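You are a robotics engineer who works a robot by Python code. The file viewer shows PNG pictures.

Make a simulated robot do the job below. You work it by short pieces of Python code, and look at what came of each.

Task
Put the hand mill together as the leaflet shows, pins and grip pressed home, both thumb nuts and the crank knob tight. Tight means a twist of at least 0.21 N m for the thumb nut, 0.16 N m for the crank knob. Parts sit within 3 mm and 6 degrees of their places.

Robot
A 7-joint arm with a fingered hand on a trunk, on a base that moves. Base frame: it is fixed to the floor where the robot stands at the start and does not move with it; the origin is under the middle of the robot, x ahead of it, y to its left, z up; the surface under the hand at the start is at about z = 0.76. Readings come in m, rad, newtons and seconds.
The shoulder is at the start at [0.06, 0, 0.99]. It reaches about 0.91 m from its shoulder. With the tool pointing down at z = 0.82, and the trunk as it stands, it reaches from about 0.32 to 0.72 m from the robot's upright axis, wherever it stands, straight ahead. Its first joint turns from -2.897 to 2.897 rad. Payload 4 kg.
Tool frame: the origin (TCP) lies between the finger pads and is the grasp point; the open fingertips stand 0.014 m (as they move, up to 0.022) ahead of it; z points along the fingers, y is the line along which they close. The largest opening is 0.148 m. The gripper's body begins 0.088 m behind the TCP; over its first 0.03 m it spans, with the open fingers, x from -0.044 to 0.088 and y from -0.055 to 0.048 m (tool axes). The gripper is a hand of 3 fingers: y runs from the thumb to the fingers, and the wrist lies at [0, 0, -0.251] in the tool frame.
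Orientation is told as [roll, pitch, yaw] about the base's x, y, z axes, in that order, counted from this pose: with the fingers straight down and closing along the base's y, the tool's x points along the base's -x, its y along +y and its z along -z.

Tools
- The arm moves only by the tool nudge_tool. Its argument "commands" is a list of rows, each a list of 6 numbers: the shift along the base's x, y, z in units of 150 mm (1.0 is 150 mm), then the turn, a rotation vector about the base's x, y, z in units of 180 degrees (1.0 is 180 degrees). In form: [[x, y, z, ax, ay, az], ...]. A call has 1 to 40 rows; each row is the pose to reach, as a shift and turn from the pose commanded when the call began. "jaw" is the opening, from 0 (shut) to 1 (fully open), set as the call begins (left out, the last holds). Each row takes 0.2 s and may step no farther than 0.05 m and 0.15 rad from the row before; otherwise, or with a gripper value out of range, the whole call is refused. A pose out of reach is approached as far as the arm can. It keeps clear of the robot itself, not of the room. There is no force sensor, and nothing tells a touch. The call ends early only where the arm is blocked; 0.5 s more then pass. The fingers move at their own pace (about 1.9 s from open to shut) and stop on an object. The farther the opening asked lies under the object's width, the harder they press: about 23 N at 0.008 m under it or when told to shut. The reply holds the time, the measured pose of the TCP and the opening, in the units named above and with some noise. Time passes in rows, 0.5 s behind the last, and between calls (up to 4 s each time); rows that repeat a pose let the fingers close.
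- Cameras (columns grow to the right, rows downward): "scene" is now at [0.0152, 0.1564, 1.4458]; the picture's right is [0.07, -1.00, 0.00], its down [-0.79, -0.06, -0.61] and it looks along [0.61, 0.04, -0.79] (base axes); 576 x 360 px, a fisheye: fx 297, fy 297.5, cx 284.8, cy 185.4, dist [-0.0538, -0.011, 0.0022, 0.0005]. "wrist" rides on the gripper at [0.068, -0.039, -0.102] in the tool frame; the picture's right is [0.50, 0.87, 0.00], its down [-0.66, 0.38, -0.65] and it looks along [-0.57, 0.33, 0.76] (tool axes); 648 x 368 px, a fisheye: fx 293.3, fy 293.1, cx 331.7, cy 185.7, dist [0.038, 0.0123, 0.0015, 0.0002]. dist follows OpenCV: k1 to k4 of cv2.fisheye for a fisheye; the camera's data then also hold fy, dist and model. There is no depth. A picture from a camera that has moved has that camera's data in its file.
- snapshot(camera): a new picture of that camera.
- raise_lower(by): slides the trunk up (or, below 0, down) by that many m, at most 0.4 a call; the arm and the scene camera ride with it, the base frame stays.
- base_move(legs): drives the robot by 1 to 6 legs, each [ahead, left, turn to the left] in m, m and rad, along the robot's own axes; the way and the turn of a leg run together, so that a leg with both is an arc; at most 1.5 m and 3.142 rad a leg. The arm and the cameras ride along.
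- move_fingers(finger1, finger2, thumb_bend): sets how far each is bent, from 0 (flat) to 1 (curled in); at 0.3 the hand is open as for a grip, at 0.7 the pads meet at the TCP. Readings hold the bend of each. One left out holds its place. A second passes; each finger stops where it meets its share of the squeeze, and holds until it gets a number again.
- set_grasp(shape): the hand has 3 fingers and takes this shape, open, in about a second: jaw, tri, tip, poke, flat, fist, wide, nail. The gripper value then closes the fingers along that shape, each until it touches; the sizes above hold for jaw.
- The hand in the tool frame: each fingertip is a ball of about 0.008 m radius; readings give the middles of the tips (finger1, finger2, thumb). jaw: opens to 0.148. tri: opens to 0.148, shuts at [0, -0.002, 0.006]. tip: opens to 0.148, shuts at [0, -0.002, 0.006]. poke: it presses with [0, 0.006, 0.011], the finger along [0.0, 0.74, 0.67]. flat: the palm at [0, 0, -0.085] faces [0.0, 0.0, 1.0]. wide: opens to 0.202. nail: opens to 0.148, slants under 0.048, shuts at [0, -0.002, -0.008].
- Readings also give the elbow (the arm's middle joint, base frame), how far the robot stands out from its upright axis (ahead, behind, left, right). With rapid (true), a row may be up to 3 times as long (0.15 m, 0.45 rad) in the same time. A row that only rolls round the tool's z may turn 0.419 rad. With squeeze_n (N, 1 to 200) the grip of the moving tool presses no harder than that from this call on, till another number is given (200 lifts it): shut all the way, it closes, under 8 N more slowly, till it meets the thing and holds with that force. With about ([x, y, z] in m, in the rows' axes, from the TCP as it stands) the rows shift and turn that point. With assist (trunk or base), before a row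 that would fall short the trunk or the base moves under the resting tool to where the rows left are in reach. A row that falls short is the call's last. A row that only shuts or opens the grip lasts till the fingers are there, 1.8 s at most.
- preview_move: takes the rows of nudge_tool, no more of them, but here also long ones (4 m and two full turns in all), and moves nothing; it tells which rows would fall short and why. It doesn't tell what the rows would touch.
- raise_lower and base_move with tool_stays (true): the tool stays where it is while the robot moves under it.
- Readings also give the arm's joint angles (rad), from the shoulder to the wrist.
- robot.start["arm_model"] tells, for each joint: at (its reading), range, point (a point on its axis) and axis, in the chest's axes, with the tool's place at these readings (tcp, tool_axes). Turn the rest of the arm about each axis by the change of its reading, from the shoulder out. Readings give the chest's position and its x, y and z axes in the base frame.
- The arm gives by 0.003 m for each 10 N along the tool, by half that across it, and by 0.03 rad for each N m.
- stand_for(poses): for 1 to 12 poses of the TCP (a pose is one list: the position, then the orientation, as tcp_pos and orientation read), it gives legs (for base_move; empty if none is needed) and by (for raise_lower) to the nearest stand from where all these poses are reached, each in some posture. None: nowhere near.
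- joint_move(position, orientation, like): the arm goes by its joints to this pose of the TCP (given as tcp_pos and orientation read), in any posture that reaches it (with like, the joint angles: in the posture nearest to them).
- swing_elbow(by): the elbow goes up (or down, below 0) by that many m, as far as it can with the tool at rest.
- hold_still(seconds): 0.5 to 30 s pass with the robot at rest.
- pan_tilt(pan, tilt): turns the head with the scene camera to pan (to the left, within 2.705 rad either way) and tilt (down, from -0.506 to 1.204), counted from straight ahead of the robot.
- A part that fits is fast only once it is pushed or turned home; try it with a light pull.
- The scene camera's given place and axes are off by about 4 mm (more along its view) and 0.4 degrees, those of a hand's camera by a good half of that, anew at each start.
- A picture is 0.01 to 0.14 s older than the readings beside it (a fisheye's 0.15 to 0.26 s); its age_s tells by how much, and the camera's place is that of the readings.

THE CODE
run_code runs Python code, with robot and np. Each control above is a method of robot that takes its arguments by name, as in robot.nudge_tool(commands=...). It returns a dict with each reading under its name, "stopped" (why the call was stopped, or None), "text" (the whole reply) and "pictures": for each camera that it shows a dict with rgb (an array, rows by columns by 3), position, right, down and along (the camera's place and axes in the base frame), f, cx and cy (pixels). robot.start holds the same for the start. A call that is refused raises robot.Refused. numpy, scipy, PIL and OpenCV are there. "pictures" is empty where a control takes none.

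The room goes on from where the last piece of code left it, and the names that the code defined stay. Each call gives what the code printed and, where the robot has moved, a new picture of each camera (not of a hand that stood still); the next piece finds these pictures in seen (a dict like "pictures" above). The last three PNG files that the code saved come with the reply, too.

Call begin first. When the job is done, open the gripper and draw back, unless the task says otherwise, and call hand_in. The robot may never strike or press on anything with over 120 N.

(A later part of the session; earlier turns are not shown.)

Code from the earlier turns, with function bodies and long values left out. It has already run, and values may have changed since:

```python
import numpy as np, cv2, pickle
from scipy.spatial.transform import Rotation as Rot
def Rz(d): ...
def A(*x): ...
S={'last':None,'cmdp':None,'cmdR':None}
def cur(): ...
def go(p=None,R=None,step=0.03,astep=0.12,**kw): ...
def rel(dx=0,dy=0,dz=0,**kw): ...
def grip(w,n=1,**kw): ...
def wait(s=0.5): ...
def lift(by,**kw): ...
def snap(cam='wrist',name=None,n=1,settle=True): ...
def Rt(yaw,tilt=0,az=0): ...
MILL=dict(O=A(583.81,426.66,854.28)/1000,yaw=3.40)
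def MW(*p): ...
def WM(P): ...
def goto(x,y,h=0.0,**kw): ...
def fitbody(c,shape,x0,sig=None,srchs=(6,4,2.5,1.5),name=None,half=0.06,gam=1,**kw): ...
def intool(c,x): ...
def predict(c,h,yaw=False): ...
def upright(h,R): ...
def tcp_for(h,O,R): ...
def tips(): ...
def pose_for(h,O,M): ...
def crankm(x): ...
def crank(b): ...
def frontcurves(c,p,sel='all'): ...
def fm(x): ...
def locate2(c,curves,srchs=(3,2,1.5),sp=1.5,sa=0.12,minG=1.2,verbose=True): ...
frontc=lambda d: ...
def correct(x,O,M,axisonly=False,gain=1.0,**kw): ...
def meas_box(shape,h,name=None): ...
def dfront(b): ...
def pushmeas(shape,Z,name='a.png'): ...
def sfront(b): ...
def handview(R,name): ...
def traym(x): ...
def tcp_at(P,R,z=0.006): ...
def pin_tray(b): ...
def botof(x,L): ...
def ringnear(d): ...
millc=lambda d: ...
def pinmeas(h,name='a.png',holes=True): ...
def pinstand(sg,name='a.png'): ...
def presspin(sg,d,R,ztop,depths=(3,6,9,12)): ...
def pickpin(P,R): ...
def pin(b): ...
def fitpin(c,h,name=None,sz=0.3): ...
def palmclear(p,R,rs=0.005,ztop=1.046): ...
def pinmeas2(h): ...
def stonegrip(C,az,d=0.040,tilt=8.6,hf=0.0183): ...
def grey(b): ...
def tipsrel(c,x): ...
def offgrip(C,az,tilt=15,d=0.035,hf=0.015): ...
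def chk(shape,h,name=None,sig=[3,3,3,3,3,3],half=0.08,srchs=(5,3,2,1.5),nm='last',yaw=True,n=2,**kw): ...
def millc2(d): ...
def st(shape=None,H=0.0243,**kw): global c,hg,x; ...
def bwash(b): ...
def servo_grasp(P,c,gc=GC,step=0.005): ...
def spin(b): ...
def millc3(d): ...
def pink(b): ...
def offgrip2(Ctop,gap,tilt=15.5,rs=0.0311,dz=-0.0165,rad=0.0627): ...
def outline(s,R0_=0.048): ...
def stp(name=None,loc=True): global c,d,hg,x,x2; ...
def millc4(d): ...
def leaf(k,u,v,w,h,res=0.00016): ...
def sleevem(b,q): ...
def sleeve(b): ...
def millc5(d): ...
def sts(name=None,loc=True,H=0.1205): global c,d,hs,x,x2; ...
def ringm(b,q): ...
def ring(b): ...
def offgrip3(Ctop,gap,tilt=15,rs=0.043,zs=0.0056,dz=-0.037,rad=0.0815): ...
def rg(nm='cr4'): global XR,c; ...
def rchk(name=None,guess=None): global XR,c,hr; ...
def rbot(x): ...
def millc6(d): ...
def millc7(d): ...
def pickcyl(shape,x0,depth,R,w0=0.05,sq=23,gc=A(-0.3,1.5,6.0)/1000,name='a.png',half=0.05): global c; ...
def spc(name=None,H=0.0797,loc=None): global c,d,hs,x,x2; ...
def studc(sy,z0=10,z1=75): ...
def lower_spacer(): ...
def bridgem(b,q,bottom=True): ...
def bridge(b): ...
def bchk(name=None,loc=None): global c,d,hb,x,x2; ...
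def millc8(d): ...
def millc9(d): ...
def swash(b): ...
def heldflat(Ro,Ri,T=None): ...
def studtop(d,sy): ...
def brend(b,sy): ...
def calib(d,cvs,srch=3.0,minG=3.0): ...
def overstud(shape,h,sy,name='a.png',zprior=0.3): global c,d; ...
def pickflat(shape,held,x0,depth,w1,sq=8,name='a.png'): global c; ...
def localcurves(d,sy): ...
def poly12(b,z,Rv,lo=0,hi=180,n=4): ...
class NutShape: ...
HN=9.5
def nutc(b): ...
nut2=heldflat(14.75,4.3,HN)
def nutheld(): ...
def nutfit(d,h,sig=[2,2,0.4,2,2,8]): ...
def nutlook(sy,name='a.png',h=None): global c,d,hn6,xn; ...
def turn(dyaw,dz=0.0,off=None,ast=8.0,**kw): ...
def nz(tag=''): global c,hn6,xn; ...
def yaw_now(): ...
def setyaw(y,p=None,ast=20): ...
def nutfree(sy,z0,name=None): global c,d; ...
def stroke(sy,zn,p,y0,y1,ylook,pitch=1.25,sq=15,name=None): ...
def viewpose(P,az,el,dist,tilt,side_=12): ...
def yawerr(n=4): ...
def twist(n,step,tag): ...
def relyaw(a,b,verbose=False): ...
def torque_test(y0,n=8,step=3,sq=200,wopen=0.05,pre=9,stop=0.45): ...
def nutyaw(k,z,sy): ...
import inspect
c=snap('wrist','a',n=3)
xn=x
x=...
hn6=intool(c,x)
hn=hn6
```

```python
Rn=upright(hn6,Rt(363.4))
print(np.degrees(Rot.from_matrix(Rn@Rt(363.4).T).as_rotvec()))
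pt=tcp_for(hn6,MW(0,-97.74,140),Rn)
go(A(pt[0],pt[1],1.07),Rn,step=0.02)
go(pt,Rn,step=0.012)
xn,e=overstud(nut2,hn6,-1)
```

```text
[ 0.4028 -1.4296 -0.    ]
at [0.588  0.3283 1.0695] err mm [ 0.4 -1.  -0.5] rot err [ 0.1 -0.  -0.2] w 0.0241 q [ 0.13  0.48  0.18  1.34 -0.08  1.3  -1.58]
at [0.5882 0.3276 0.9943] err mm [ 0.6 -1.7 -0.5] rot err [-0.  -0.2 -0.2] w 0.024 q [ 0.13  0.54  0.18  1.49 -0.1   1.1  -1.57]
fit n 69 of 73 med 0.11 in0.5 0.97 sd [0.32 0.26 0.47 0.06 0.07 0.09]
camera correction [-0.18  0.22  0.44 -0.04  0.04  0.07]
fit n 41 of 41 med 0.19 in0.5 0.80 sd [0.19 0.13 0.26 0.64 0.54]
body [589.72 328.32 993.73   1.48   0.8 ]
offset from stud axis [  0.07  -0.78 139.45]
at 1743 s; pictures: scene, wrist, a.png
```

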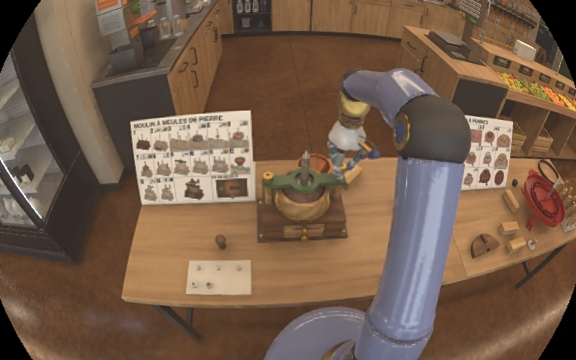

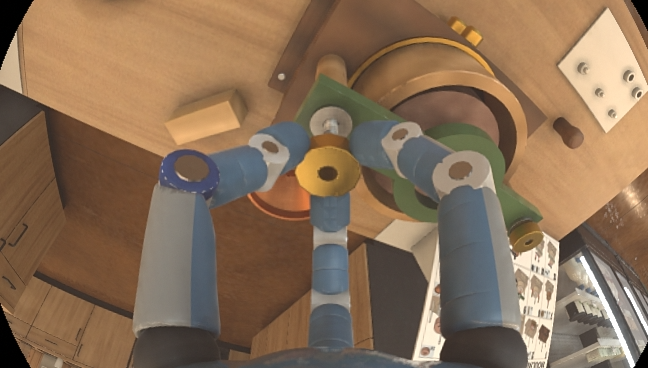

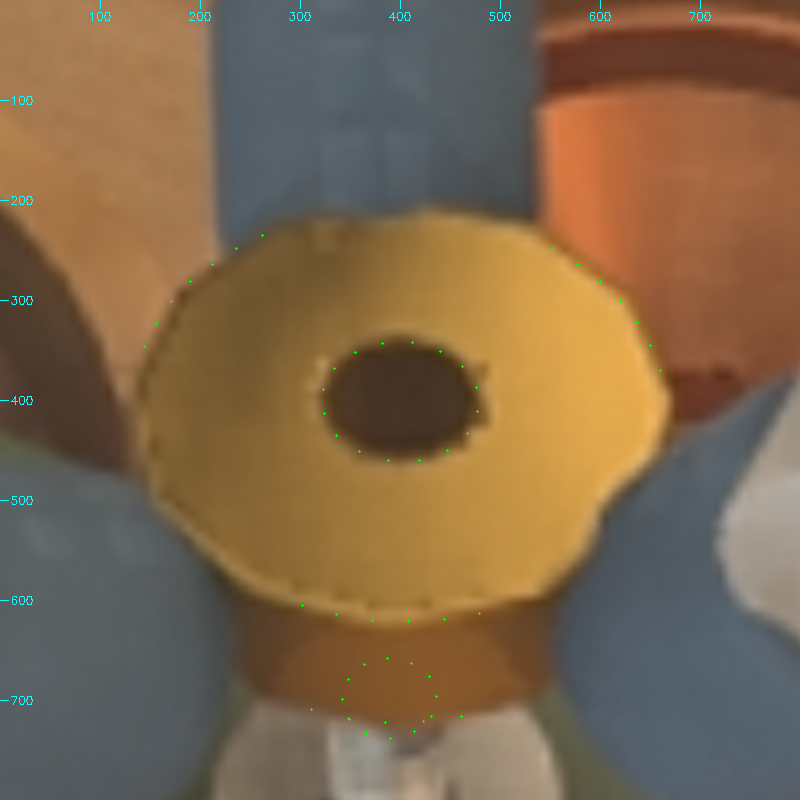

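```python
def nutmove(e,Z,step=0.004):
    dd=Rz(MILL['yaw'])@A(-e[0],-e[1],Z-e[2])/1000
    return go(S['cmdp']+dd,step=step)
e=nutlook(-1,None)
nutmove(e,127)
e=nutlook(-1)
print(xn)
```

```text
fit n 48 of 48 med 0.20 in0.5 0.88 sd [0.2  0.13 0.28 0.62 0.48 1.29]
body [589.55 328.26 994.02   1.27   0.79  61.61]
offset [ -0.1   -0.83 139.74] in tool [-1.68 -0.17  0.36] tcp-cmd [ 0.3 -1.  -0.5]
at [0.589  0.3293 0.9824] err mm [ 1.4 -0.9  0.3] rot err [-0.  -0.2 -0.2] w 0.0242 q [ 0.13  0.55  0.18  1.51 -0.1   1.06 -1.56]
fit n 40 of 40 med 0.15 in0.5 0.93 sd [0.22 0.15 0.31 0.71 0.51 1.47]
body [589.23 329.36 981.73   2.5    0.78  60.6 ]
offset [ -0.36   0.29 127.45] in tool [-1.68 -0.26  0.34] tcp-cmd [-0.1 -0.7 -0. ]
[589.2259 329.3562 981.7272   2.498    0.7811  60.5998]
at 1745 s; pictures: scene, wrist, a.png
```

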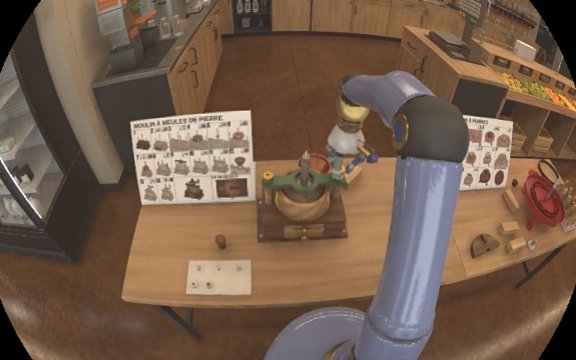

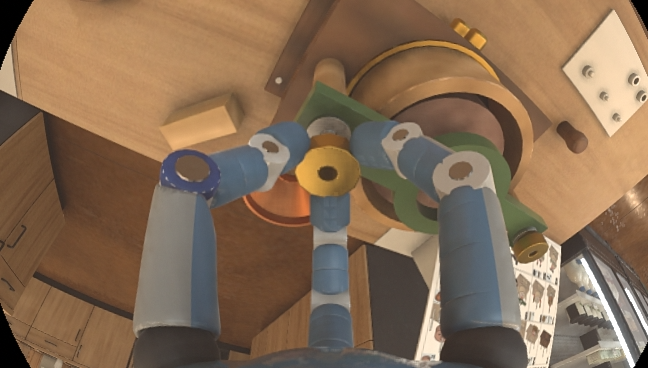

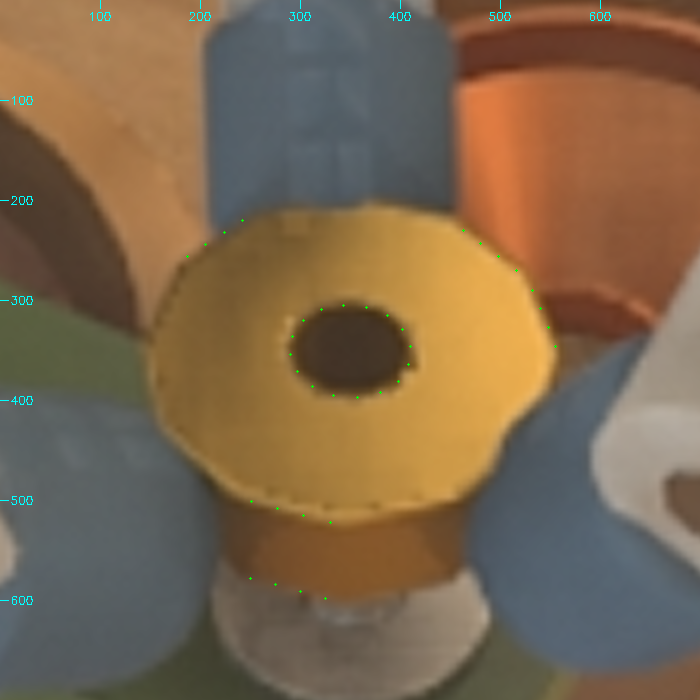

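```python
correct(xn,MW(0,-97.74,127),np.eye(3),axisonly=True,gain=0.45,step=0.004)
e=nutlook(-1,None)
nutmove(e,123,0.002)
e=nutlook(-1,None)
rel(0,0,-0.003,step=0.0015); e=nutlook(-1,None)
rel(0,0,-0.002,step=0.001); e=nutlook(-1)
print(WM(S['cmdp']))
```

```text
at [0.5864 0.3288 0.9822] err mm [-1.6 -1.1  0.6] rot err [ 0.2  0.2 -0.3] w 0.0238 q [ 0.12  0.55  0.17  1.51 -0.12  1.06 -1.55]
fit n 36 of 36 med 0.15 in0.5 0.94 sd [0.24 0.15 0.32 0.69 0.52 1.5 ]
body [588.23 329.24 981.58   1.47   0.87  60.18]
offset [ -1.37   0.23 127.3 ] in tool [-1.66 -0.14  0.25] tcp-cmd [-1.5 -0.6  0.2]
at [0.5881 0.3287 0.9787] err mm [-1.3 -1.1  1.4] rot err [ 0.2  0.2 -0.3] w 0.0238 q [ 0.12  0.56  0.17  1.51 -0.12  1.06 -1.55]
fit n 39 of 40 med 0.14 in0.5 0.95 sd [0.23 0.15 0.31 0.7  0.52 1.46]
body [589.64 329.17 978.54   0.95   1.05  59.34]
offset [  0.04   0.08 124.26] in tool [-1.7  -0.14  0.26] tcp-cmd [-1.5 -0.5  1.5]
at [0.5879 0.329  0.9751] err mm [-1.5 -0.8  0.8] rot err [ 0.1  0.3 -0.3] w 0.0241 q [ 0.12  0.56  0.17  1.51 -0.12  1.05 -1.55]
fit n 48 of 48 med 0.20 in0.5 0.75 sd [0.22 0.14 0.31 0.61 0.49 1.37]
body [589.49 328.98 975.07   0.75   1.72  59.96]
offset [ -0.12  -0.11 120.79] in tool [-1.36 -0.22  0.03] tcp-cmd [-1.3 -0.6  0.8]
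at [0.5889 0.3279 0.9728] err mm [-0.5 -1.9  0.5] rot err [ 0.1  0.3 -0.3] w 0.0238 q [ 0.12  0.56  0.17  1.52 -0.12  1.04 -1.55]
fit n 38 of 40 med 0.11 in0.5 0.82 sd [0.24 0.16 0.34 0.7  0.51 1.54]
body [588.79 328.52 972.68   1.44   2.13  60.98]
offset [ -0.85  -0.53 118.4 ] in tool [-1.22 -0.29 -0.09] tcp-cmd [-1.8 -1.   0.3]
[ -0.1727 -97.0514 118.0011]
at 1751 s; pictures: scene, wrist, a.png
```

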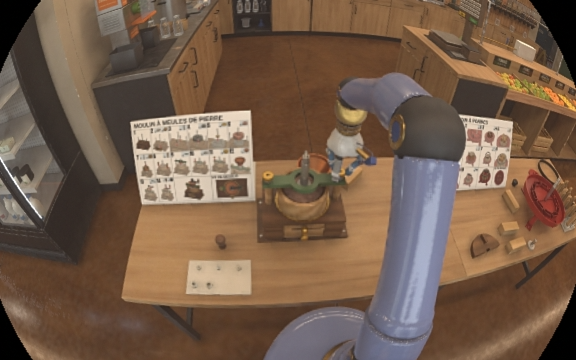

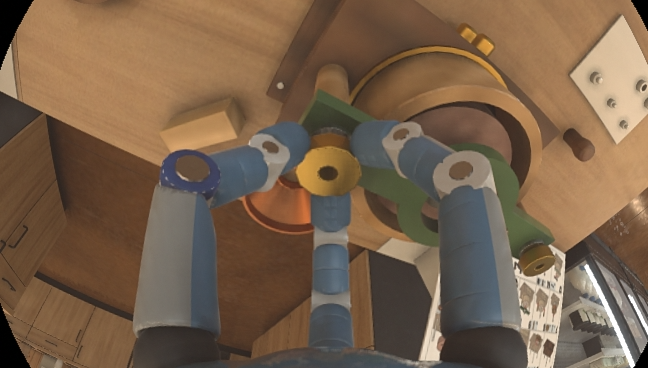

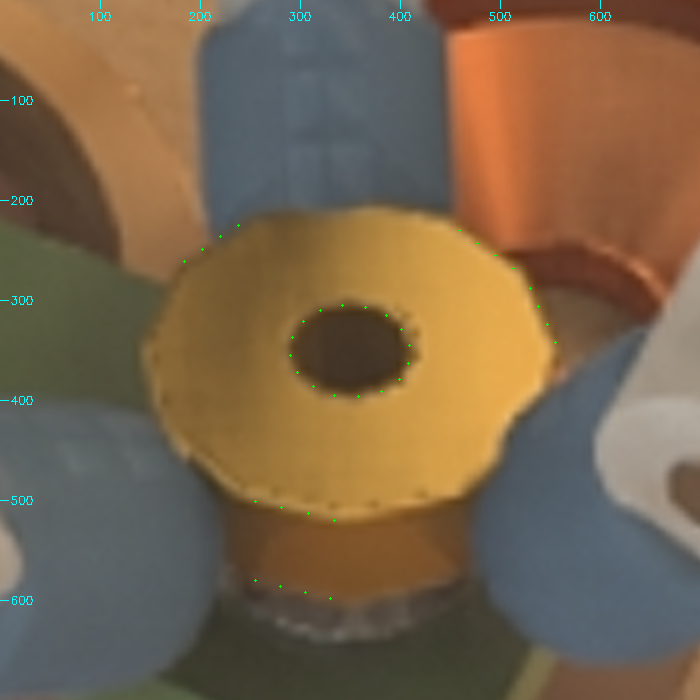

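```python
go(S['cmdp']+A(0.0007,0.0005,-0.0012),step=0.001); e=nutlook(-1,None)
rel(0,0,-0.001,step=0.001); e=nutlook(-1)
print(WM(S['cmdp']))
```

```text
at [0.5893 0.328  0.9727] err mm [-0.8 -2.3  1.6] rot err [ 0.1  0.4 -0.3] w 0.0238 q [ 0.12  0.57  0.17  1.51 -0.12  1.05 -1.54]
fit n 36 of 36 med 0.23 in0.5 0.81 sd [0.24 0.16 0.34 0.75 0.51 1.67]
body [588.8  328.54 972.63   1.62   2.1   61.21]
offset [ -0.84  -0.5  118.35] in tool [-0.75 -0.46 -0.22] tcp-cmd [-2.1 -1.3  1.3]
at [0.5892 0.328  0.9725] err mm [-0.9 -2.3  2.4] rot err [ 0.1  0.3 -0.3] w 0.0238 q [ 0.12  0.57  0.17  1.52 -0.12  1.04 -1.54]
fit n 36 of 36 med 0.22 in0.5 0.81 sd [0.25 0.16 0.34 0.74 0.51 1.69]
body [588.75 328.53 972.69   1.66   2.14  62.  ]
offset [ -0.89  -0.51 118.41] in tool [-0.88 -0.48 -0.39] tcp-cmd [-2.2 -1.3  2.2]
[  0.5557 -96.5938 115.8011]
at 1753 s; pictures: scene, wrist, a.png
```

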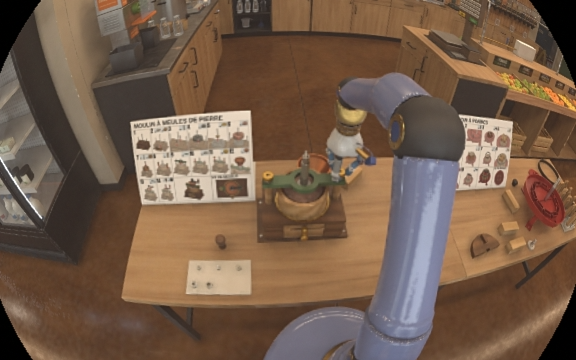

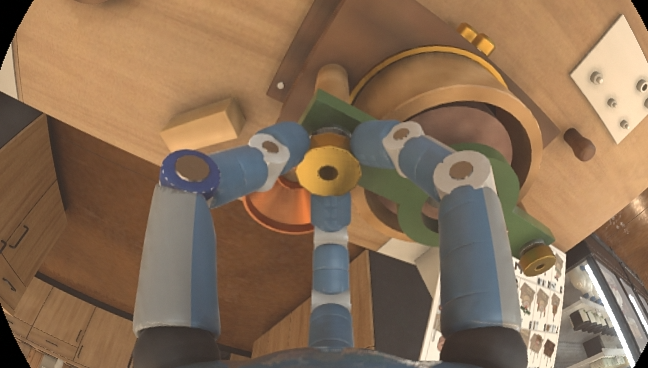

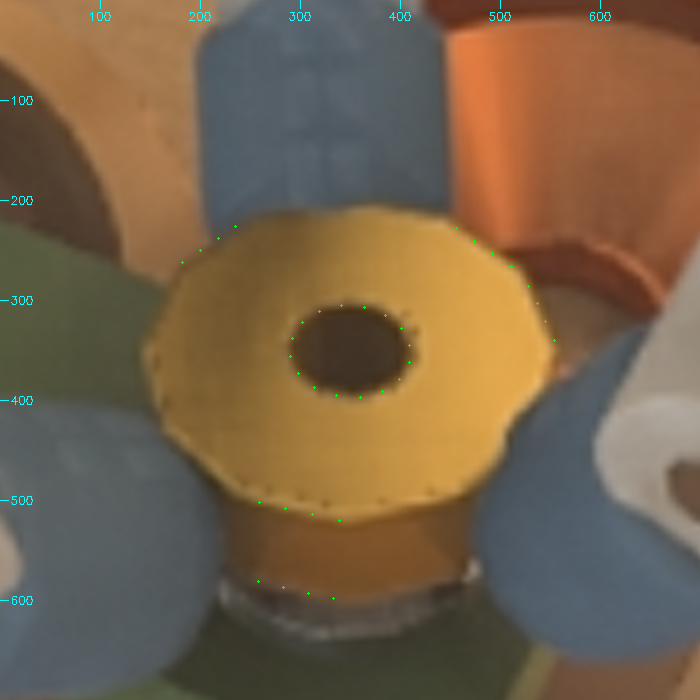

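```python
go(S['cmdp']+A(-0.0007,-0.0007,0.0003),step=0.001)
OFF2=A(-1.7,0,4)/1000
for k in range(3):
    turn(-80,-1.25*80/360/1000,OFF2)
    nz('after %d'%(80*(k+1)))
tips()
```

```text
at [0.5891 0.3278 0.9724] err mm [-0.3 -1.8  2. ] rot err [ 0.1  0.3 -0.3] w 0.0239 q [ 0.12  0.57  0.17  1.52 -0.12  1.04 -1.55]
at [0.5892 0.3309 0.9727] err mm [-1.6 -0.5  2.6] rot err [ 0.1 -0.4 -0. ] w 0.025 q [-0.1   0.59 -0.13  1.48  0.04  1.08 -0.26]
fit n 36 of 36 med 0.17 in0.5 0.94 sd [0.2  0.24 0.35 0.57 0.7  1.65]
body [589.47 329.3  972.01  -0.11   1.28 -20.43]
after 80 nut [ -0.13 -97.52 117.73] in tool [-2.22 -0.41 -0.36] tcp-cmd [-1.5  0.1  1.5]
at [0.5909 0.3297 0.9716] err mm [-2.  -0.6  1.8] rot err [ 0.1  0.1 -0. ] w 0.0236 q [-0.26  0.65 -0.41  1.42  0.26  1.16  0.98]
fit n 35 of 36 med 0.25 in0.5 0.77 sd [0.21 0.25 0.36 0.58 0.67 1.86]
body [ 589.14  329.54  971.96    3.06    0.84 -101.63]
after 160 nut [ -0.44 -97.26 117.68] in tool [-2.54 -0.15 -0.29] tcp-cmd [-1.4  0.1  1.8]
at [0.5917 0.326  0.9718] err mm [-0.5 -2.1  2.3] rot err [-0.2  0.3 -0. ] w 0.0237 q [-0.44  0.7  -0.72  1.46  0.51  1.18  2.19]
fit n 36 of 36 med 0.16 in0.5 0.89 sd [0.28 0.17 0.37 0.7  0.55 1.84]
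body [590.01 328.95 971.43  -0.53  -1.04 181.68]
after 240 nut [  0.4  -97.9  117.15] in tool [-2.19  0.96 -0.35] tcp-cmd [-0.1 -0.4  1.5]
bend [0.64, 0.63, 0.64] r [18.6 20.7 18.5] z [6.5 5.7 5.2] w 0.0237
at 1763 s; pictures: scene, wrist
```

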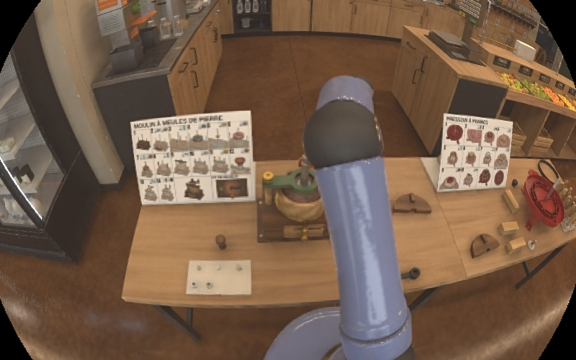

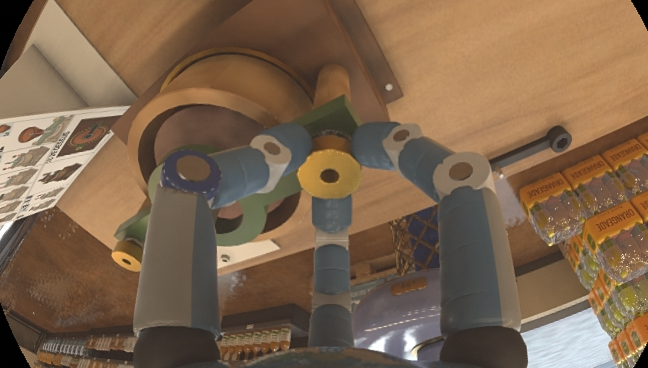

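```python
rel(0,0,0.002,step=0.001); nz('unloaded')
rel(0,0,0.002,step=0.001); nz('pull')
rel(0,0,-0.002,step=0.001)
```

```text
at [0.5918 0.3261 0.9722] err mm [-0.4 -2.   0.7] rot err [-0.3  0.2  0.1] w 0.0236 q [-0.44  0.7  -0.72  1.46  0.51  1.18  2.19]
fit n 48 of 48 med 0.22 in0.5 0.75 sd [0.26 0.15 0.34 0.61 0.53 1.47]
body [ 590.26  328.67  971.86   -1.04   -1.31 -179.08]
unloaded nut [  0.62 -98.2  117.58] in tool [-1.78  0.84 -0.38] tcp-cmd [-0.2 -0.4 -0.1]
at [0.5909 0.3267 0.9716] err mm [-1.3 -1.4 -1.9] rot err [-0.4  0.3  0.1] w 0.0239 q [-0.44  0.7  -0.72  1.46  0.51  1.18  2.19]
fit n 48 of 48 med 0.27 in0.5 0.71 sd [0.25 0.15 0.33 0.64 0.53 1.52]
body [ 590.54  328.27  971.97   -1.24   -1.62 -179.74]
pull nut [  0.88 -98.62 117.69] in tool [-1.34  0.76 -0.5 ] tcp-cmd [-0.3 -0.5 -2.1]
at [0.5909 0.3267 0.9712] err mm [-1.3 -1.4 -0.3] rot err [-0.3  0.2  0.1] w 0.024 q [-0.44  0.7  -0.72  1.46  0.51  1.18  2.19]
at 1767 s; pictures: scene, wrist
```

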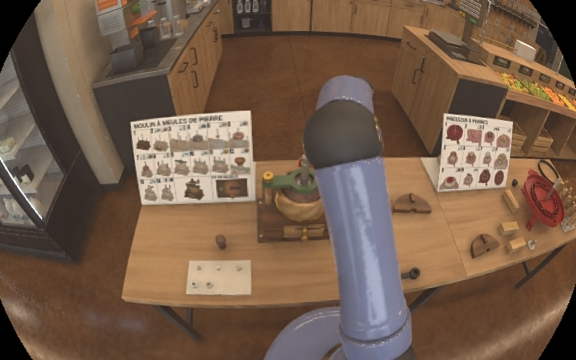

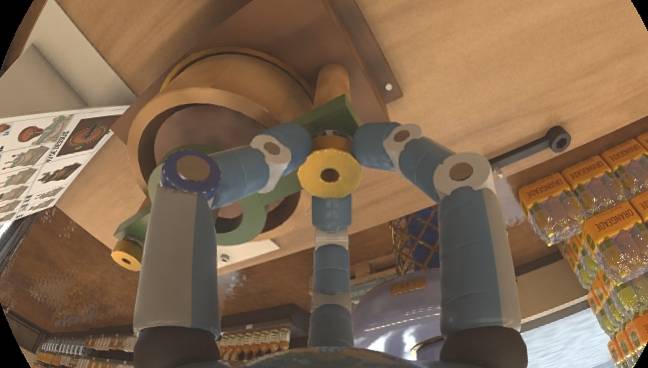

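```python
grip(0.042); wait(0.5)
setyaw(363.4,MW(0,-97.74,118.5))
zn,p=nutfree(-1,116.1,'a.png')
print(S['last']['joint angles'])
```

```text
at [0.5924 0.3285 0.9717] err mm [0.2 0.4 0.2] rot err [-0.3  0.1  0.1] w 0.0434 q [-0.44  0.7  -0.72  1.46  0.51  1.18  2.19]
body [589.64 329.18 970.71   0.11   0.25]
free nut [  0.04   0.09 116.43] tcp [ -0.28   0.35 118.12]
[0.124, 0.586, 0.175, 1.48, -0.105, 1.084, -1.557]
at 1776 s; pictures: scene, wrist, a.png
```

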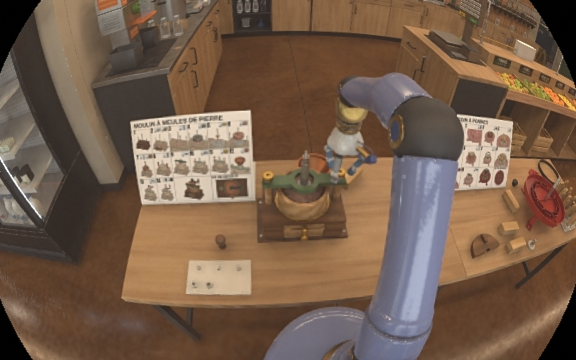

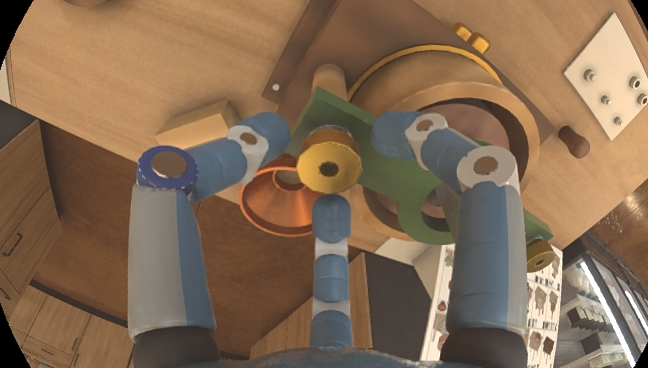

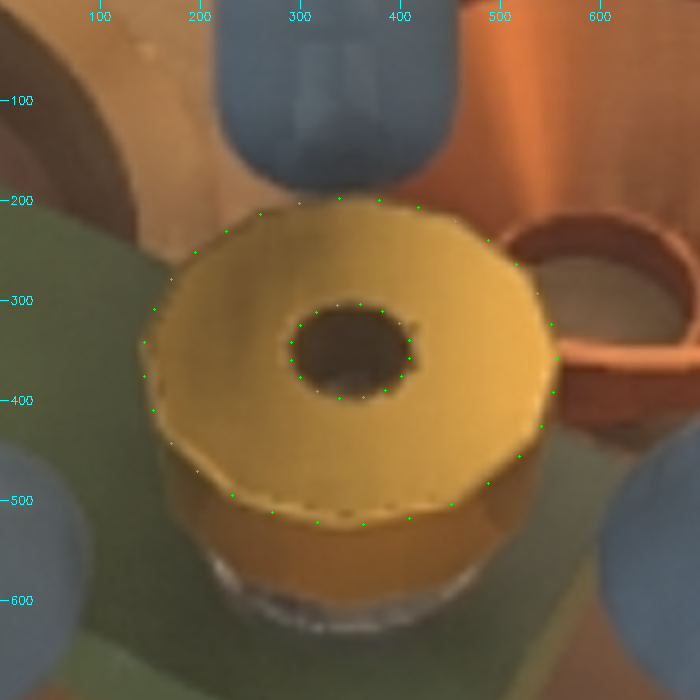

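```python
for k in range(3):
    zn,p=stroke(-1,zn,p,403.4,143.4,363.4,name='a.png')
    if np.linalg.norm(np.array(S['last']['tcp_pos'])-S['cmdp'])>0.004: break
```

```text
w 0.0297 0.0289 err [0.6 0.9 1.7] rot [ 0.06 -0.11 -0.1 ] q7 1.902
body [589.66 329.21 969.79   0.02   0.43]
free nut [  0.06   0.11 115.51] tcp [ -1.3   -0.39 118.69]
w 0.0287 0.0279 err [-2.9 -1.1 -0.1] rot [-0.01  0.08 -0.28] q7 1.909
body [589.62 329.2  968.9   -0.11   0.25]
free nut [  0.02   0.11 114.62] tcp [  0.19  -0.17 116.37]
w 0.0269 0.0278 err [-0.5  0.4 -1.1] rot [0.17 0.23 0.13] q7 1.908
body [589.63 329.2  968.06   0.01   0.17]
free nut [  0.03   0.11 113.78] tcp [  0.26  -0.52 116.01]
at 1836 s; pictures: scene, wrist, a.png
```

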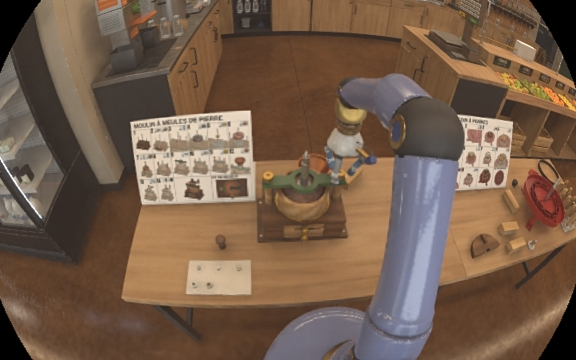

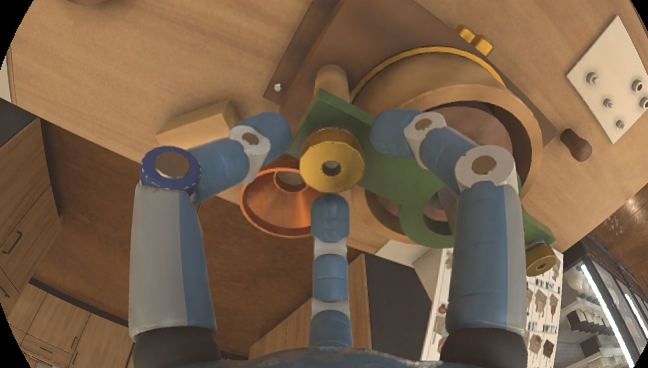

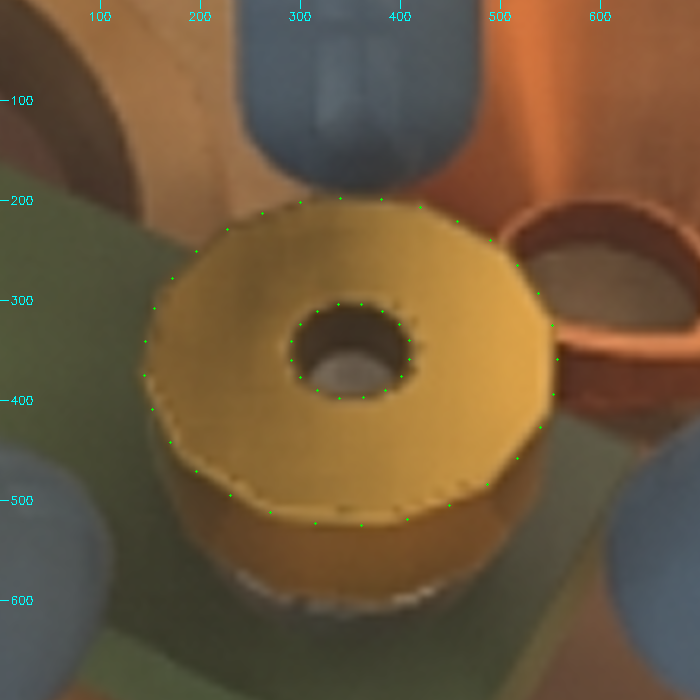

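```python
def gstroke(sy,zn,p,y0,y1,step=15,sq=15,pitch=1.25,verbose=True):
    tgt=MW(0,sy*97.74,max(zn+2.0,108.6)); e=tgt-p; e[:2]*=0.8
    setyaw(y0,S['cmdp']+e)
    grip(0.033,quiet=True); grip(0.0,n=2,squeeze_n=sq,quiet=True); wait(0.5)
    y=y0; t0=np.array(S['last']['fingertips'])*1000
    while y>y1+0.1:
        s=min(step,y-y1); turn(-s,-pitch*s/360/1000,quiet=True); y-=s
        r=S['last']; err=(np.array(r['tcp_pos'])-S['cmdp'])*1000; rot=np.degrees(Rot.from_matrix(cur()[1]@S['cmdR'].T).as_rotvec()); t=np.array(r['fingertips'])*1000
        if verbose: print('yaw %.0f w %.4f'%(y,r['grip_width']),'err',np.round(err,1),'rot',np.round(rot,2),'tips',np.round(t[:,:2].ravel(),1))
        if rot[2]>0.55 or np.linalg.norm(err[:2])>4.0: print('resistance'); return y,True
    return y,False
y,res=gstroke(-1,zn,p,403.4,163.4,step=20)
grip(0.042,quiet=True); wait(0.5); setyaw(363.4)
zn,p=nutfree(-1,zn-0.8,'a.png')
```

```text
yaw 383 w 0.0299 err [ 0.1  0.2 -0.8] rot [-0.18 -0.02  0.03] tips [ 18.1   9.6 -16.1   8.3  -0.1 -19.7]
yaw 363 w 0.0298 err [ 0.2 -0.8  0.4] rot [-0.12  0.11  0.04] tips [ 16.8   9.3 -16.1   8.3  -0.1 -19.7]
yaw 343 w 0.0293 err [ 0.3 -1.1  0.5] rot [-0.11  0.03 -0.02] tips [ 16.8   9.3 -16.1   8.3  -0.1 -19.7]
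yaw 323 w 0.0296 err [ 0.1 -1.1  0.3] rot [-0.06 -0.17 -0.07] tips [ 16.5   9.6 -16.1   8.3   0.6 -20.1]
yaw 303 w 0.0296 err [ 0.  -1.3  0.4] rot [-0.14  0.11 -0.35] tips [ 16.5   9.6 -16.1   8.3   0.6 -20.1]
yaw 283 w 0.0296 err [-0.8 -1.7 -0. ] rot [-0.27 -0.12 -0.23] tips [ 17.4   9.6 -16.1   8.3   0.6 -20.1]
yaw 263 w 0.0293 err [-1.  -1.6 -0.2] rot [ 0.01  0.11 -0.17] tips [ 17.4   9.6 -17.7   8.8   0.6 -20.1]
yaw 243 w 0.0294 err [-1.3 -1.5 -0.2] rot [-0.1   0.05  0.  ] tips [ 17.4   9.6 -16.1  10.6   0.6 -20.1]
yaw 223 w 0.0293 err [-0.3 -1.5  1.3] rot [-0.24  0.25 -0.34] tips [ 17.4   9.6 -16.1  10.6   0.6 -20.1]
yaw 203 w 0.0289 err [-0.3 -1.1  1.5] rot [-0.22  0.22 -0.28] tips [ 17.4   9.6 -16.1  10.6  -0.1 -19.7]
yaw 183 w 0.0286 err [-0.2 -1.   1.5] rot [-0.23  0.04 -0.27] tips [ 17.4   9.6 -16.8  10.    0.3 -19. ]
yaw 163 w 0.0279 err [-1.1 -0.3  0.9] rot [-0.01  0.18 -0.22] tips [ 17.4   9.6 -16.    9.8   0.  -19.2]
body [589.67 329.17 967.09   0.1    0.38]
free nut [  0.07   0.08 112.81] tcp [ -0.07   0.16 114.61]
at 1860 s; pictures: scene, wrist, a.png
```

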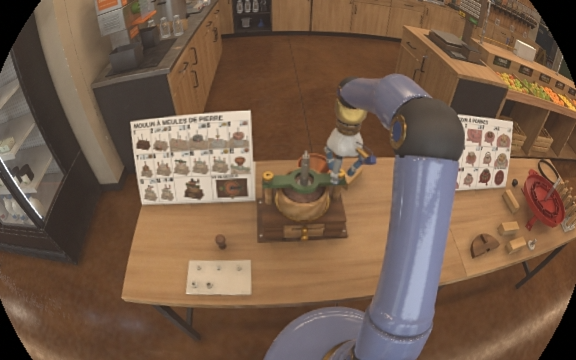

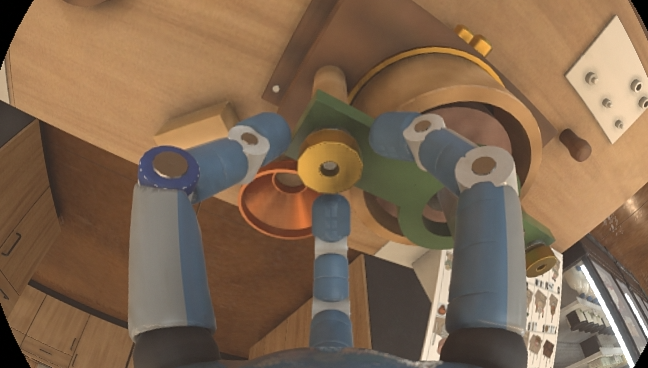

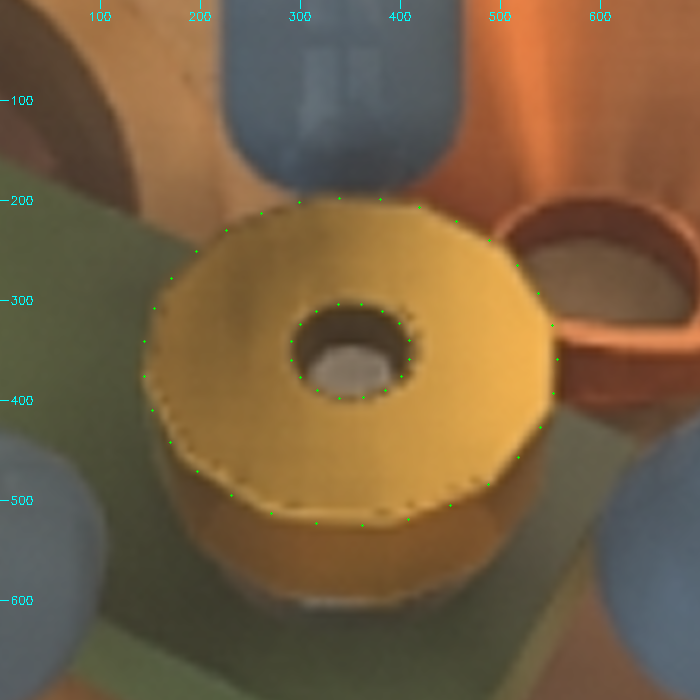

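```python
def nutyaw(c,zn,sy=-1,y0=None):
    best=None
    shp=NutShape([(0,60),(100,150)],Rv=15.1,H=HN,bottom=None) if False else nutheld()
    xs=[]
    for yw in ([y0] if y0 is not None else (0,10,20)):
        x=fitbody(c,shp,np.r_[MW(0,sy*97.74,zn)*1000,0,0,yw],[1.5,1.5,0.5,.3,.3,8],(3,2,1.5),usemask=False,verbose=False); xs.append(x[5])
    return xs
def gturn(y1,step=8,pitch=1.25,lim=0.5):
    y=yaw_now(); t0=np.array(S['last']['fingertips'])[:,:2]*1000
    while y>y1+0.1:
        s=min(step,y-y1); turn(-s,-pitch*s/360/1000,quiet=True); y-=s
        r=S['last']; err=(np.array(r['tcp_pos'])-S['cmdp'])*1000; rot=np.degrees(Rot.from_matrix(cur()[1]@S['cmdR'].T).as_rotvec()); t=np.array(r['fingertips'])[:,:2]*1000
        tang=np.mean(np.cross(t0,t-t0)/np.linalg.norm(t0,axis=1)) if False else np.mean((t0[:,0]*(t-t0)[:,1]-t0[:,1]*(t-t0)[:,0])/np.linalg.norm(t0,axis=1))
        print('yaw %.0f w %.4f'%(y,r['grip_width']),'err',np.round(err,1),'rot',np.round(rot,2),'tang %.1f'%tang,'tips',np.round(t.ravel(),1))
        if rot[2]>lim or np.linalg.norm(err[:2])>3.5 or abs(tang)>1.5: print('resistance'); return y,True
    return y,False
y,res=gstroke(-1,zn,p,403.4,403.4)
y,res=gturn(243.4)
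```

```text
yaw 395 w 0.0248 err [-0.6 -0.4 -0.8] rot [-0.15  0.11 -0.16] tang 0.0 tips [ 16.8   9.4 -17.6  10.3  -0.5 -19.5]
yaw 387 w 0.0246 err [-0.5 -0.1 -0.8] rot [-0.    0.26  0.04] tang 0.0 tips [ 16.8   9.4 -17.6  10.3  -0.5 -19.5]
yaw 379 w 0.0246 err [-0.5 -0.1 -0.8] rot [-0.21 -0.26 -0.26] tang 0.4 tips [ 16.8   9.4 -17.6  10.3   0.6 -18.9]
yaw 371 w 0.0245 err [-0.4 -0.  -0.8] rot [ 0.1  -0.21 -0.11] tang 0.5 tips [ 16.2   9.4 -17.6  10.3   0.6 -18.9]
yaw 363 w 0.0245 err [-0.3  0.1 -0.7] rot [-0.17 -0.07  0.04] tang 0.5 tips [ 16.2   9.4 -17.6  10.3   0.6 -18.9]
yaw 355 w 0.0245 err [-0.3 -0.2 -0.7] rot [-0.17  0.07  0.19] tang 0.5 tips [ 16.2   9.4 -17.6  10.3   0.6 -18.9]
yaw 347 w 0.0246 err [-0.3 -0.3 -0.7] rot [-0.19  0.22  0.11] tang 0.5 tips [ 16.2   9.4 -17.6  10.3   0.6 -18.9]
yaw 339 w 0.0246 err [-0.3 -0.5 -0.7] rot [-0.14 -0.38  0.2 ] tang 0.3 tips [ 16.2   9.4 -17.6  10.3   0.2 -18.3]
yaw 331 w 0.0246 err [-0.3 -0.4 -0.6] rot [-0.26 -0.12 -0.22] tang 0.2 tips [ 16.2   9.4 -17.6  10.3  -0.1 -19.1]
yaw 323 w 0.0246 err [-0.3 -0.2 -0.7] rot [-0.01  0.08 -0.3 ] tang 0.5 tips [ 16.2   9.4 -16.8   8.7  -0.3 -20.1]
yaw 315 w 0.0246 err [-0.3 -0.5 -0.7] rot [0.04 0.12 0.25] tang 0.5 tips [ 16.2   9.4 -16.8   8.7  -0.3 -19. ]
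yaw 307 w 0.0246 err [-0.3 -0.5 -0.7] rot [ 0.11  0.23 -0.05] tang 0.5 tips [ 16.2   9.4 -16.8   8.7  -0.3 -19. ]
yaw 299 w 0.0246 err [-0.3 -0.7 -0.6] rot [ 0.14 -0.25  0.1 ] tang 0.2 tips [ 16.2   9.4 -17.5  10.   -0.3 -19. ]
yaw 291 w 0.0246 err [-0.4 -0.9 -0.6] rot [ 0.04 -0.11 -0.04] tang 0.2 tips [ 16.2   9.4 -17.5  10.   -0.3 -19. ]
yaw 283 w 0.0246 err [-0.4 -0.8 -0.7] rot [ 0.03 -0.11  0.05] tang 0.2 tips [ 16.2   9.4 -17.5  10.   -0.3 -19. ]
yaw 275 w 0.0246 err [-0.5 -0.9 -0.6] rot [ 0.01 -0.06 -0.14] tang 0.5 tips [ 16.2   9.4 -17.1   8.7  -0.3 -19. ]
yaw 267 w 0.0246 err [-0.6 -0.9 -0.6] rot [ 0.01  0.17 -0.1 ] tang 0.5 tips [ 16.2   9.4 -17.1   8.7  -0.3 -19. ]
yaw 259 w 0.0247 err [-1.4 -2.  -0.2] rot [-0.07  0.25  0.16] tang 0.3 tips [ 16.2   9.4 -17.5  10.2   0.2 -19.5]
yaw 251 w 0.0251 err [-1.3 -2.  -0.3] rot [-0.02 -0.05  0.2 ] tang 0.3 tips [ 16.2   9.4 -17.5  10.2   0.2 -19.5]
yaw 243 w 0.0251 err [-1.4 -2.  -0.1] rot [-0.15  0.08  0.06] tang 0.3 tips [ 16.2   9.4 -17.5  10.2   0.2 -19.5]
at 1875 s; pictures: scene, wrist
```

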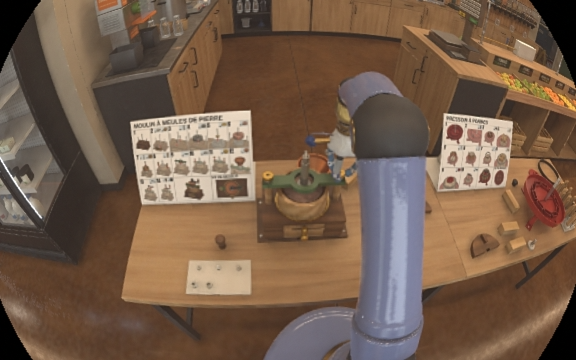

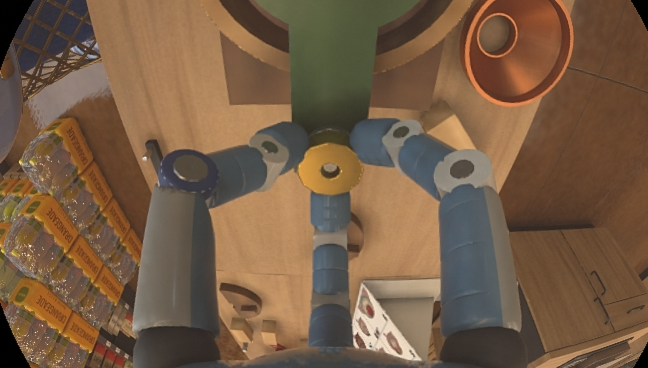

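```python
grip(0.042,quiet=True); wait(0.5); setyaw(363.4)
zn,p=nutfree(-1,112.3,'a.png')
y,res=gstroke(-1,zn,p,403.4,403.4)
y,res=gturn(283.4,lim=0.55)
```

```text
body [589.63 329.2  966.74  -0.03   0.32]
free nut [  0.03   0.11 112.46] tcp [  0.61  -0.11 114.99]
yaw 395 w 0.0226 err [ 0.4  0.2 -0.7] rot [-0.14 -0.1   0.18] tang -0.7 tips [ 19.3   8.6 -15.1   9.7   0.5 -19.9]
yaw 387 w 0.0227 err [ 0.3 -0.3 -1. ] rot [ 0.08 -0.28  0.33] tang -0.4 tips [ 17.5   8.6 -16.4   9.9   0.1 -19.1]
yaw 379 w 0.0227 err [ 0.5 -0.9 -0.9] rot [ 0.04 -0.29  0.25] tang -0.6 tips [ 17.5   8.6 -15.6  10.2   0.1 -19.1]
yaw 371 w 0.0233 err [-0.  -1.2 -0.9] rot [ 0.07 -0.34  0.35] tang -0.6 tips [ 17.5   8.6 -15.8  10.5   0.1 -19.1]
yaw 363 w 0.0230 err [-2.1 -1.9  0.1] rot [-0.17 -0.07  0.21] tang -0.6 tips [ 17.5   8.6 -15.8  10.5   0.1 -19.1]
yaw 355 w 0.0230 err [-1.9 -1.9  0.2] rot [-0.17  0.01  0.13] tang -0.6 tips [ 17.5   8.6 -15.8  10.5   0.1 -19.1]
yaw 347 w 0.0231 err [-2.  -1.8  0.3] rot [-0.1   0.08  0.28] tang -0.6 tips [ 17.5   8.6 -15.8  10.5   0.1 -19.1]
yaw 339 w 0.0231 err [-1.9 -1.9  0.3] rot [-0.05  0.2   0.55] tang -0.5 tips [ 18.    9.4 -15.8  10.5   0.1 -19.1]
yaw 331 w 0.0231 err [-1.9 -1.6  0.3] rot [-0.22  0.19  0.41] tang -0.5 tips [ 18.4   9.5 -15.8  10.5   0.1 -19.1]
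yaw 323 w 0.0231 err [-1.7 -1.7  0.3] rot [-0.29 -0.    0.73] tang -0.5 tips [ 18.4   9.5 -15.8  10.5   0.1 -19.1]
resistance
at 1891 s; pictures: scene, wrist, a.png
```

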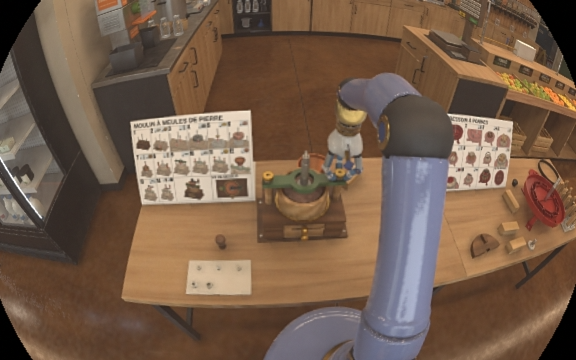

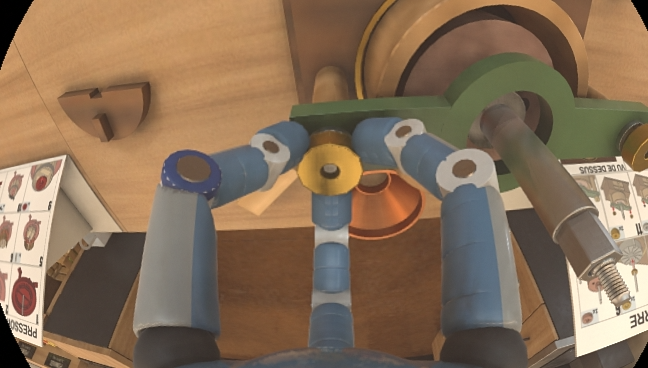

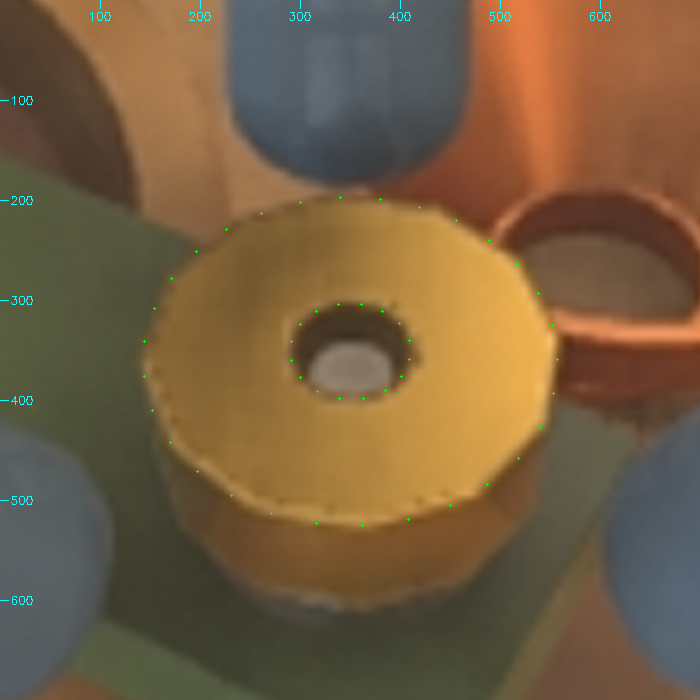

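```python
rr=[]
for i in range(5):
    wait(0.5); rr.append(Rot.from_matrix(cur()[1]@S['cmdR'].T).as_rotvec()[2])
print('gripped reading',np.round(rr,4),np.mean(rr))
a=snap('wrist',None,n=3)
grip(0.05,quiet=True); wait(0.5)
b=snap('wrist',None,n=3)
rr=[]
for i in range(5):
    wait(0.5); rr.append(Rot.from_matrix(cur()[1]@S['cmdR'].T).as_rotvec()[2])
print('open reading',np.round(rr,4),np.mean(rr))
print('spring-back',relyaw(a,b,True))
```

```text
gripped reading [0.0128 0.0138 0.0138 0.0138 0.0138] 0.013586884218483863
open reading [0.0008 0.0008 0.0008 0.0008 0.0008] 0.0007845045830394498
190 0.20482120404302862 [ -0.76   0.21   1.     0.49  -4.27 -11.4 ]
spring-back -0.011396733157497462
at 1899 s; pictures: scene, wrist
```

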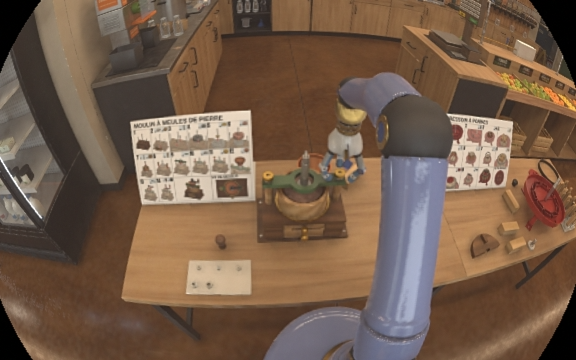

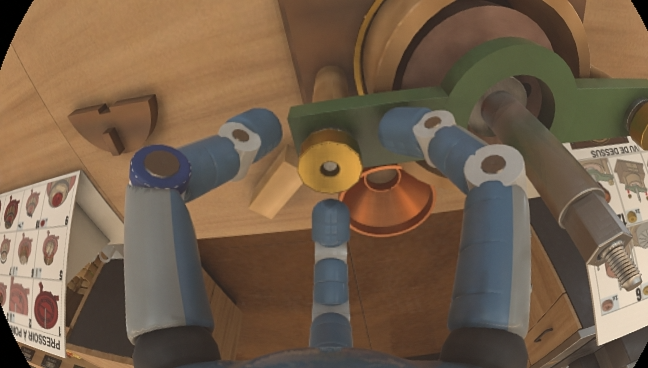

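```python
setyaw(363.4)
zn,p=nutfree(-1,112.1,'a.png')
tgt=MW(0,-97.74,zn+2.0); e=tgt-p; setyaw(363.4,S['cmdp']+e*0.8)
c0=snap('wrist',None,n=3); x0=fitbody(c0,NutShape([(0,180)],Rv=15.1,H=HN,bottom=16),np.r_[MW(0,-97.74,zn)*1000,0,0,nutyaw(c0,zn)[0]],[1.5,1.5,0.5,.3,.3,8],(3,2,1.5),usemask=False,name='b.png',half=0.025)
F,G,T=torque_test(363.4,n=6,step=2.5,sq=15,stop=0.42)
print(T)
```

```text
body [589.66 329.16 966.64  -0.09   0.26]
free nut [  0.06   0.07 112.36] tcp [ -0.32   0.31 114.02]
body [590.05 328.96 965.96  -0.08   0.2   -1.87]
body [589.4  328.45 966.52  -0.06   0.01  10.  ]
body [589.32 328.32 966.62  -0.1   -0.05  25.81]
fit n 67 of 68 med 0.23 in0.5 0.81 sd [0.16 0.1  0.26 0.26 0.25 0.95]
body [590.21 329.2  965.58  -0.05   0.19  -3.  ]
free again 0.0020
bend [0.64, 0.64, 0.63] r [19.2 18.8 18.3] z [5.1 4.6 5.5] w 0.026
gripped 0.0027
turn  2  give 0.0012 rad -> 0.04 Nm   reading 0.0023  pos err [-0.4 -0.2  1.2] tips [ 17   9 -16   9   0 -20]
turn  5  give 0.0051 rad -> 0.17 Nm   reading 0.0069  pos err [-0.4 -0.1  1.1] tips [ 18   9 -16   9   0 -20]
turn  7  give 0.0017 rad -> 0.06 Nm   reading 0.0026  pos err [-0.  -0.1  1.3] tips [ 19   8 -16   9   0 -20]
turn 10  give 0.0085 rad -> 0.28 Nm   reading 0.0082  pos err [-0.1 -0.8  1.2] tips [ 19  10 -18   4   1 -18]
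turn 12  give 0.0055 rad -> 0.18 Nm   reading 0.0068  pos err [ 0.2 -1.7  1.7] tips [ 18   9 -17   6   1 -18]
turn 15  give 0.0075 rad -> 0.25 Nm   reading 0.0075  pos err [ 0.1 -2.   1.8] tips [ 19   8 -16   7   1 -18]
[np.float64(0.039261618282606735), np.float64(0.16899205900523223), np.float64(0.05658532824725086), np.float64(0.28439524642122976), np.float64(0.1817506322056854), np.float64(0.251661761425355)]
at 1923 s; pictures: scene, wrist, a.png, b.png
```

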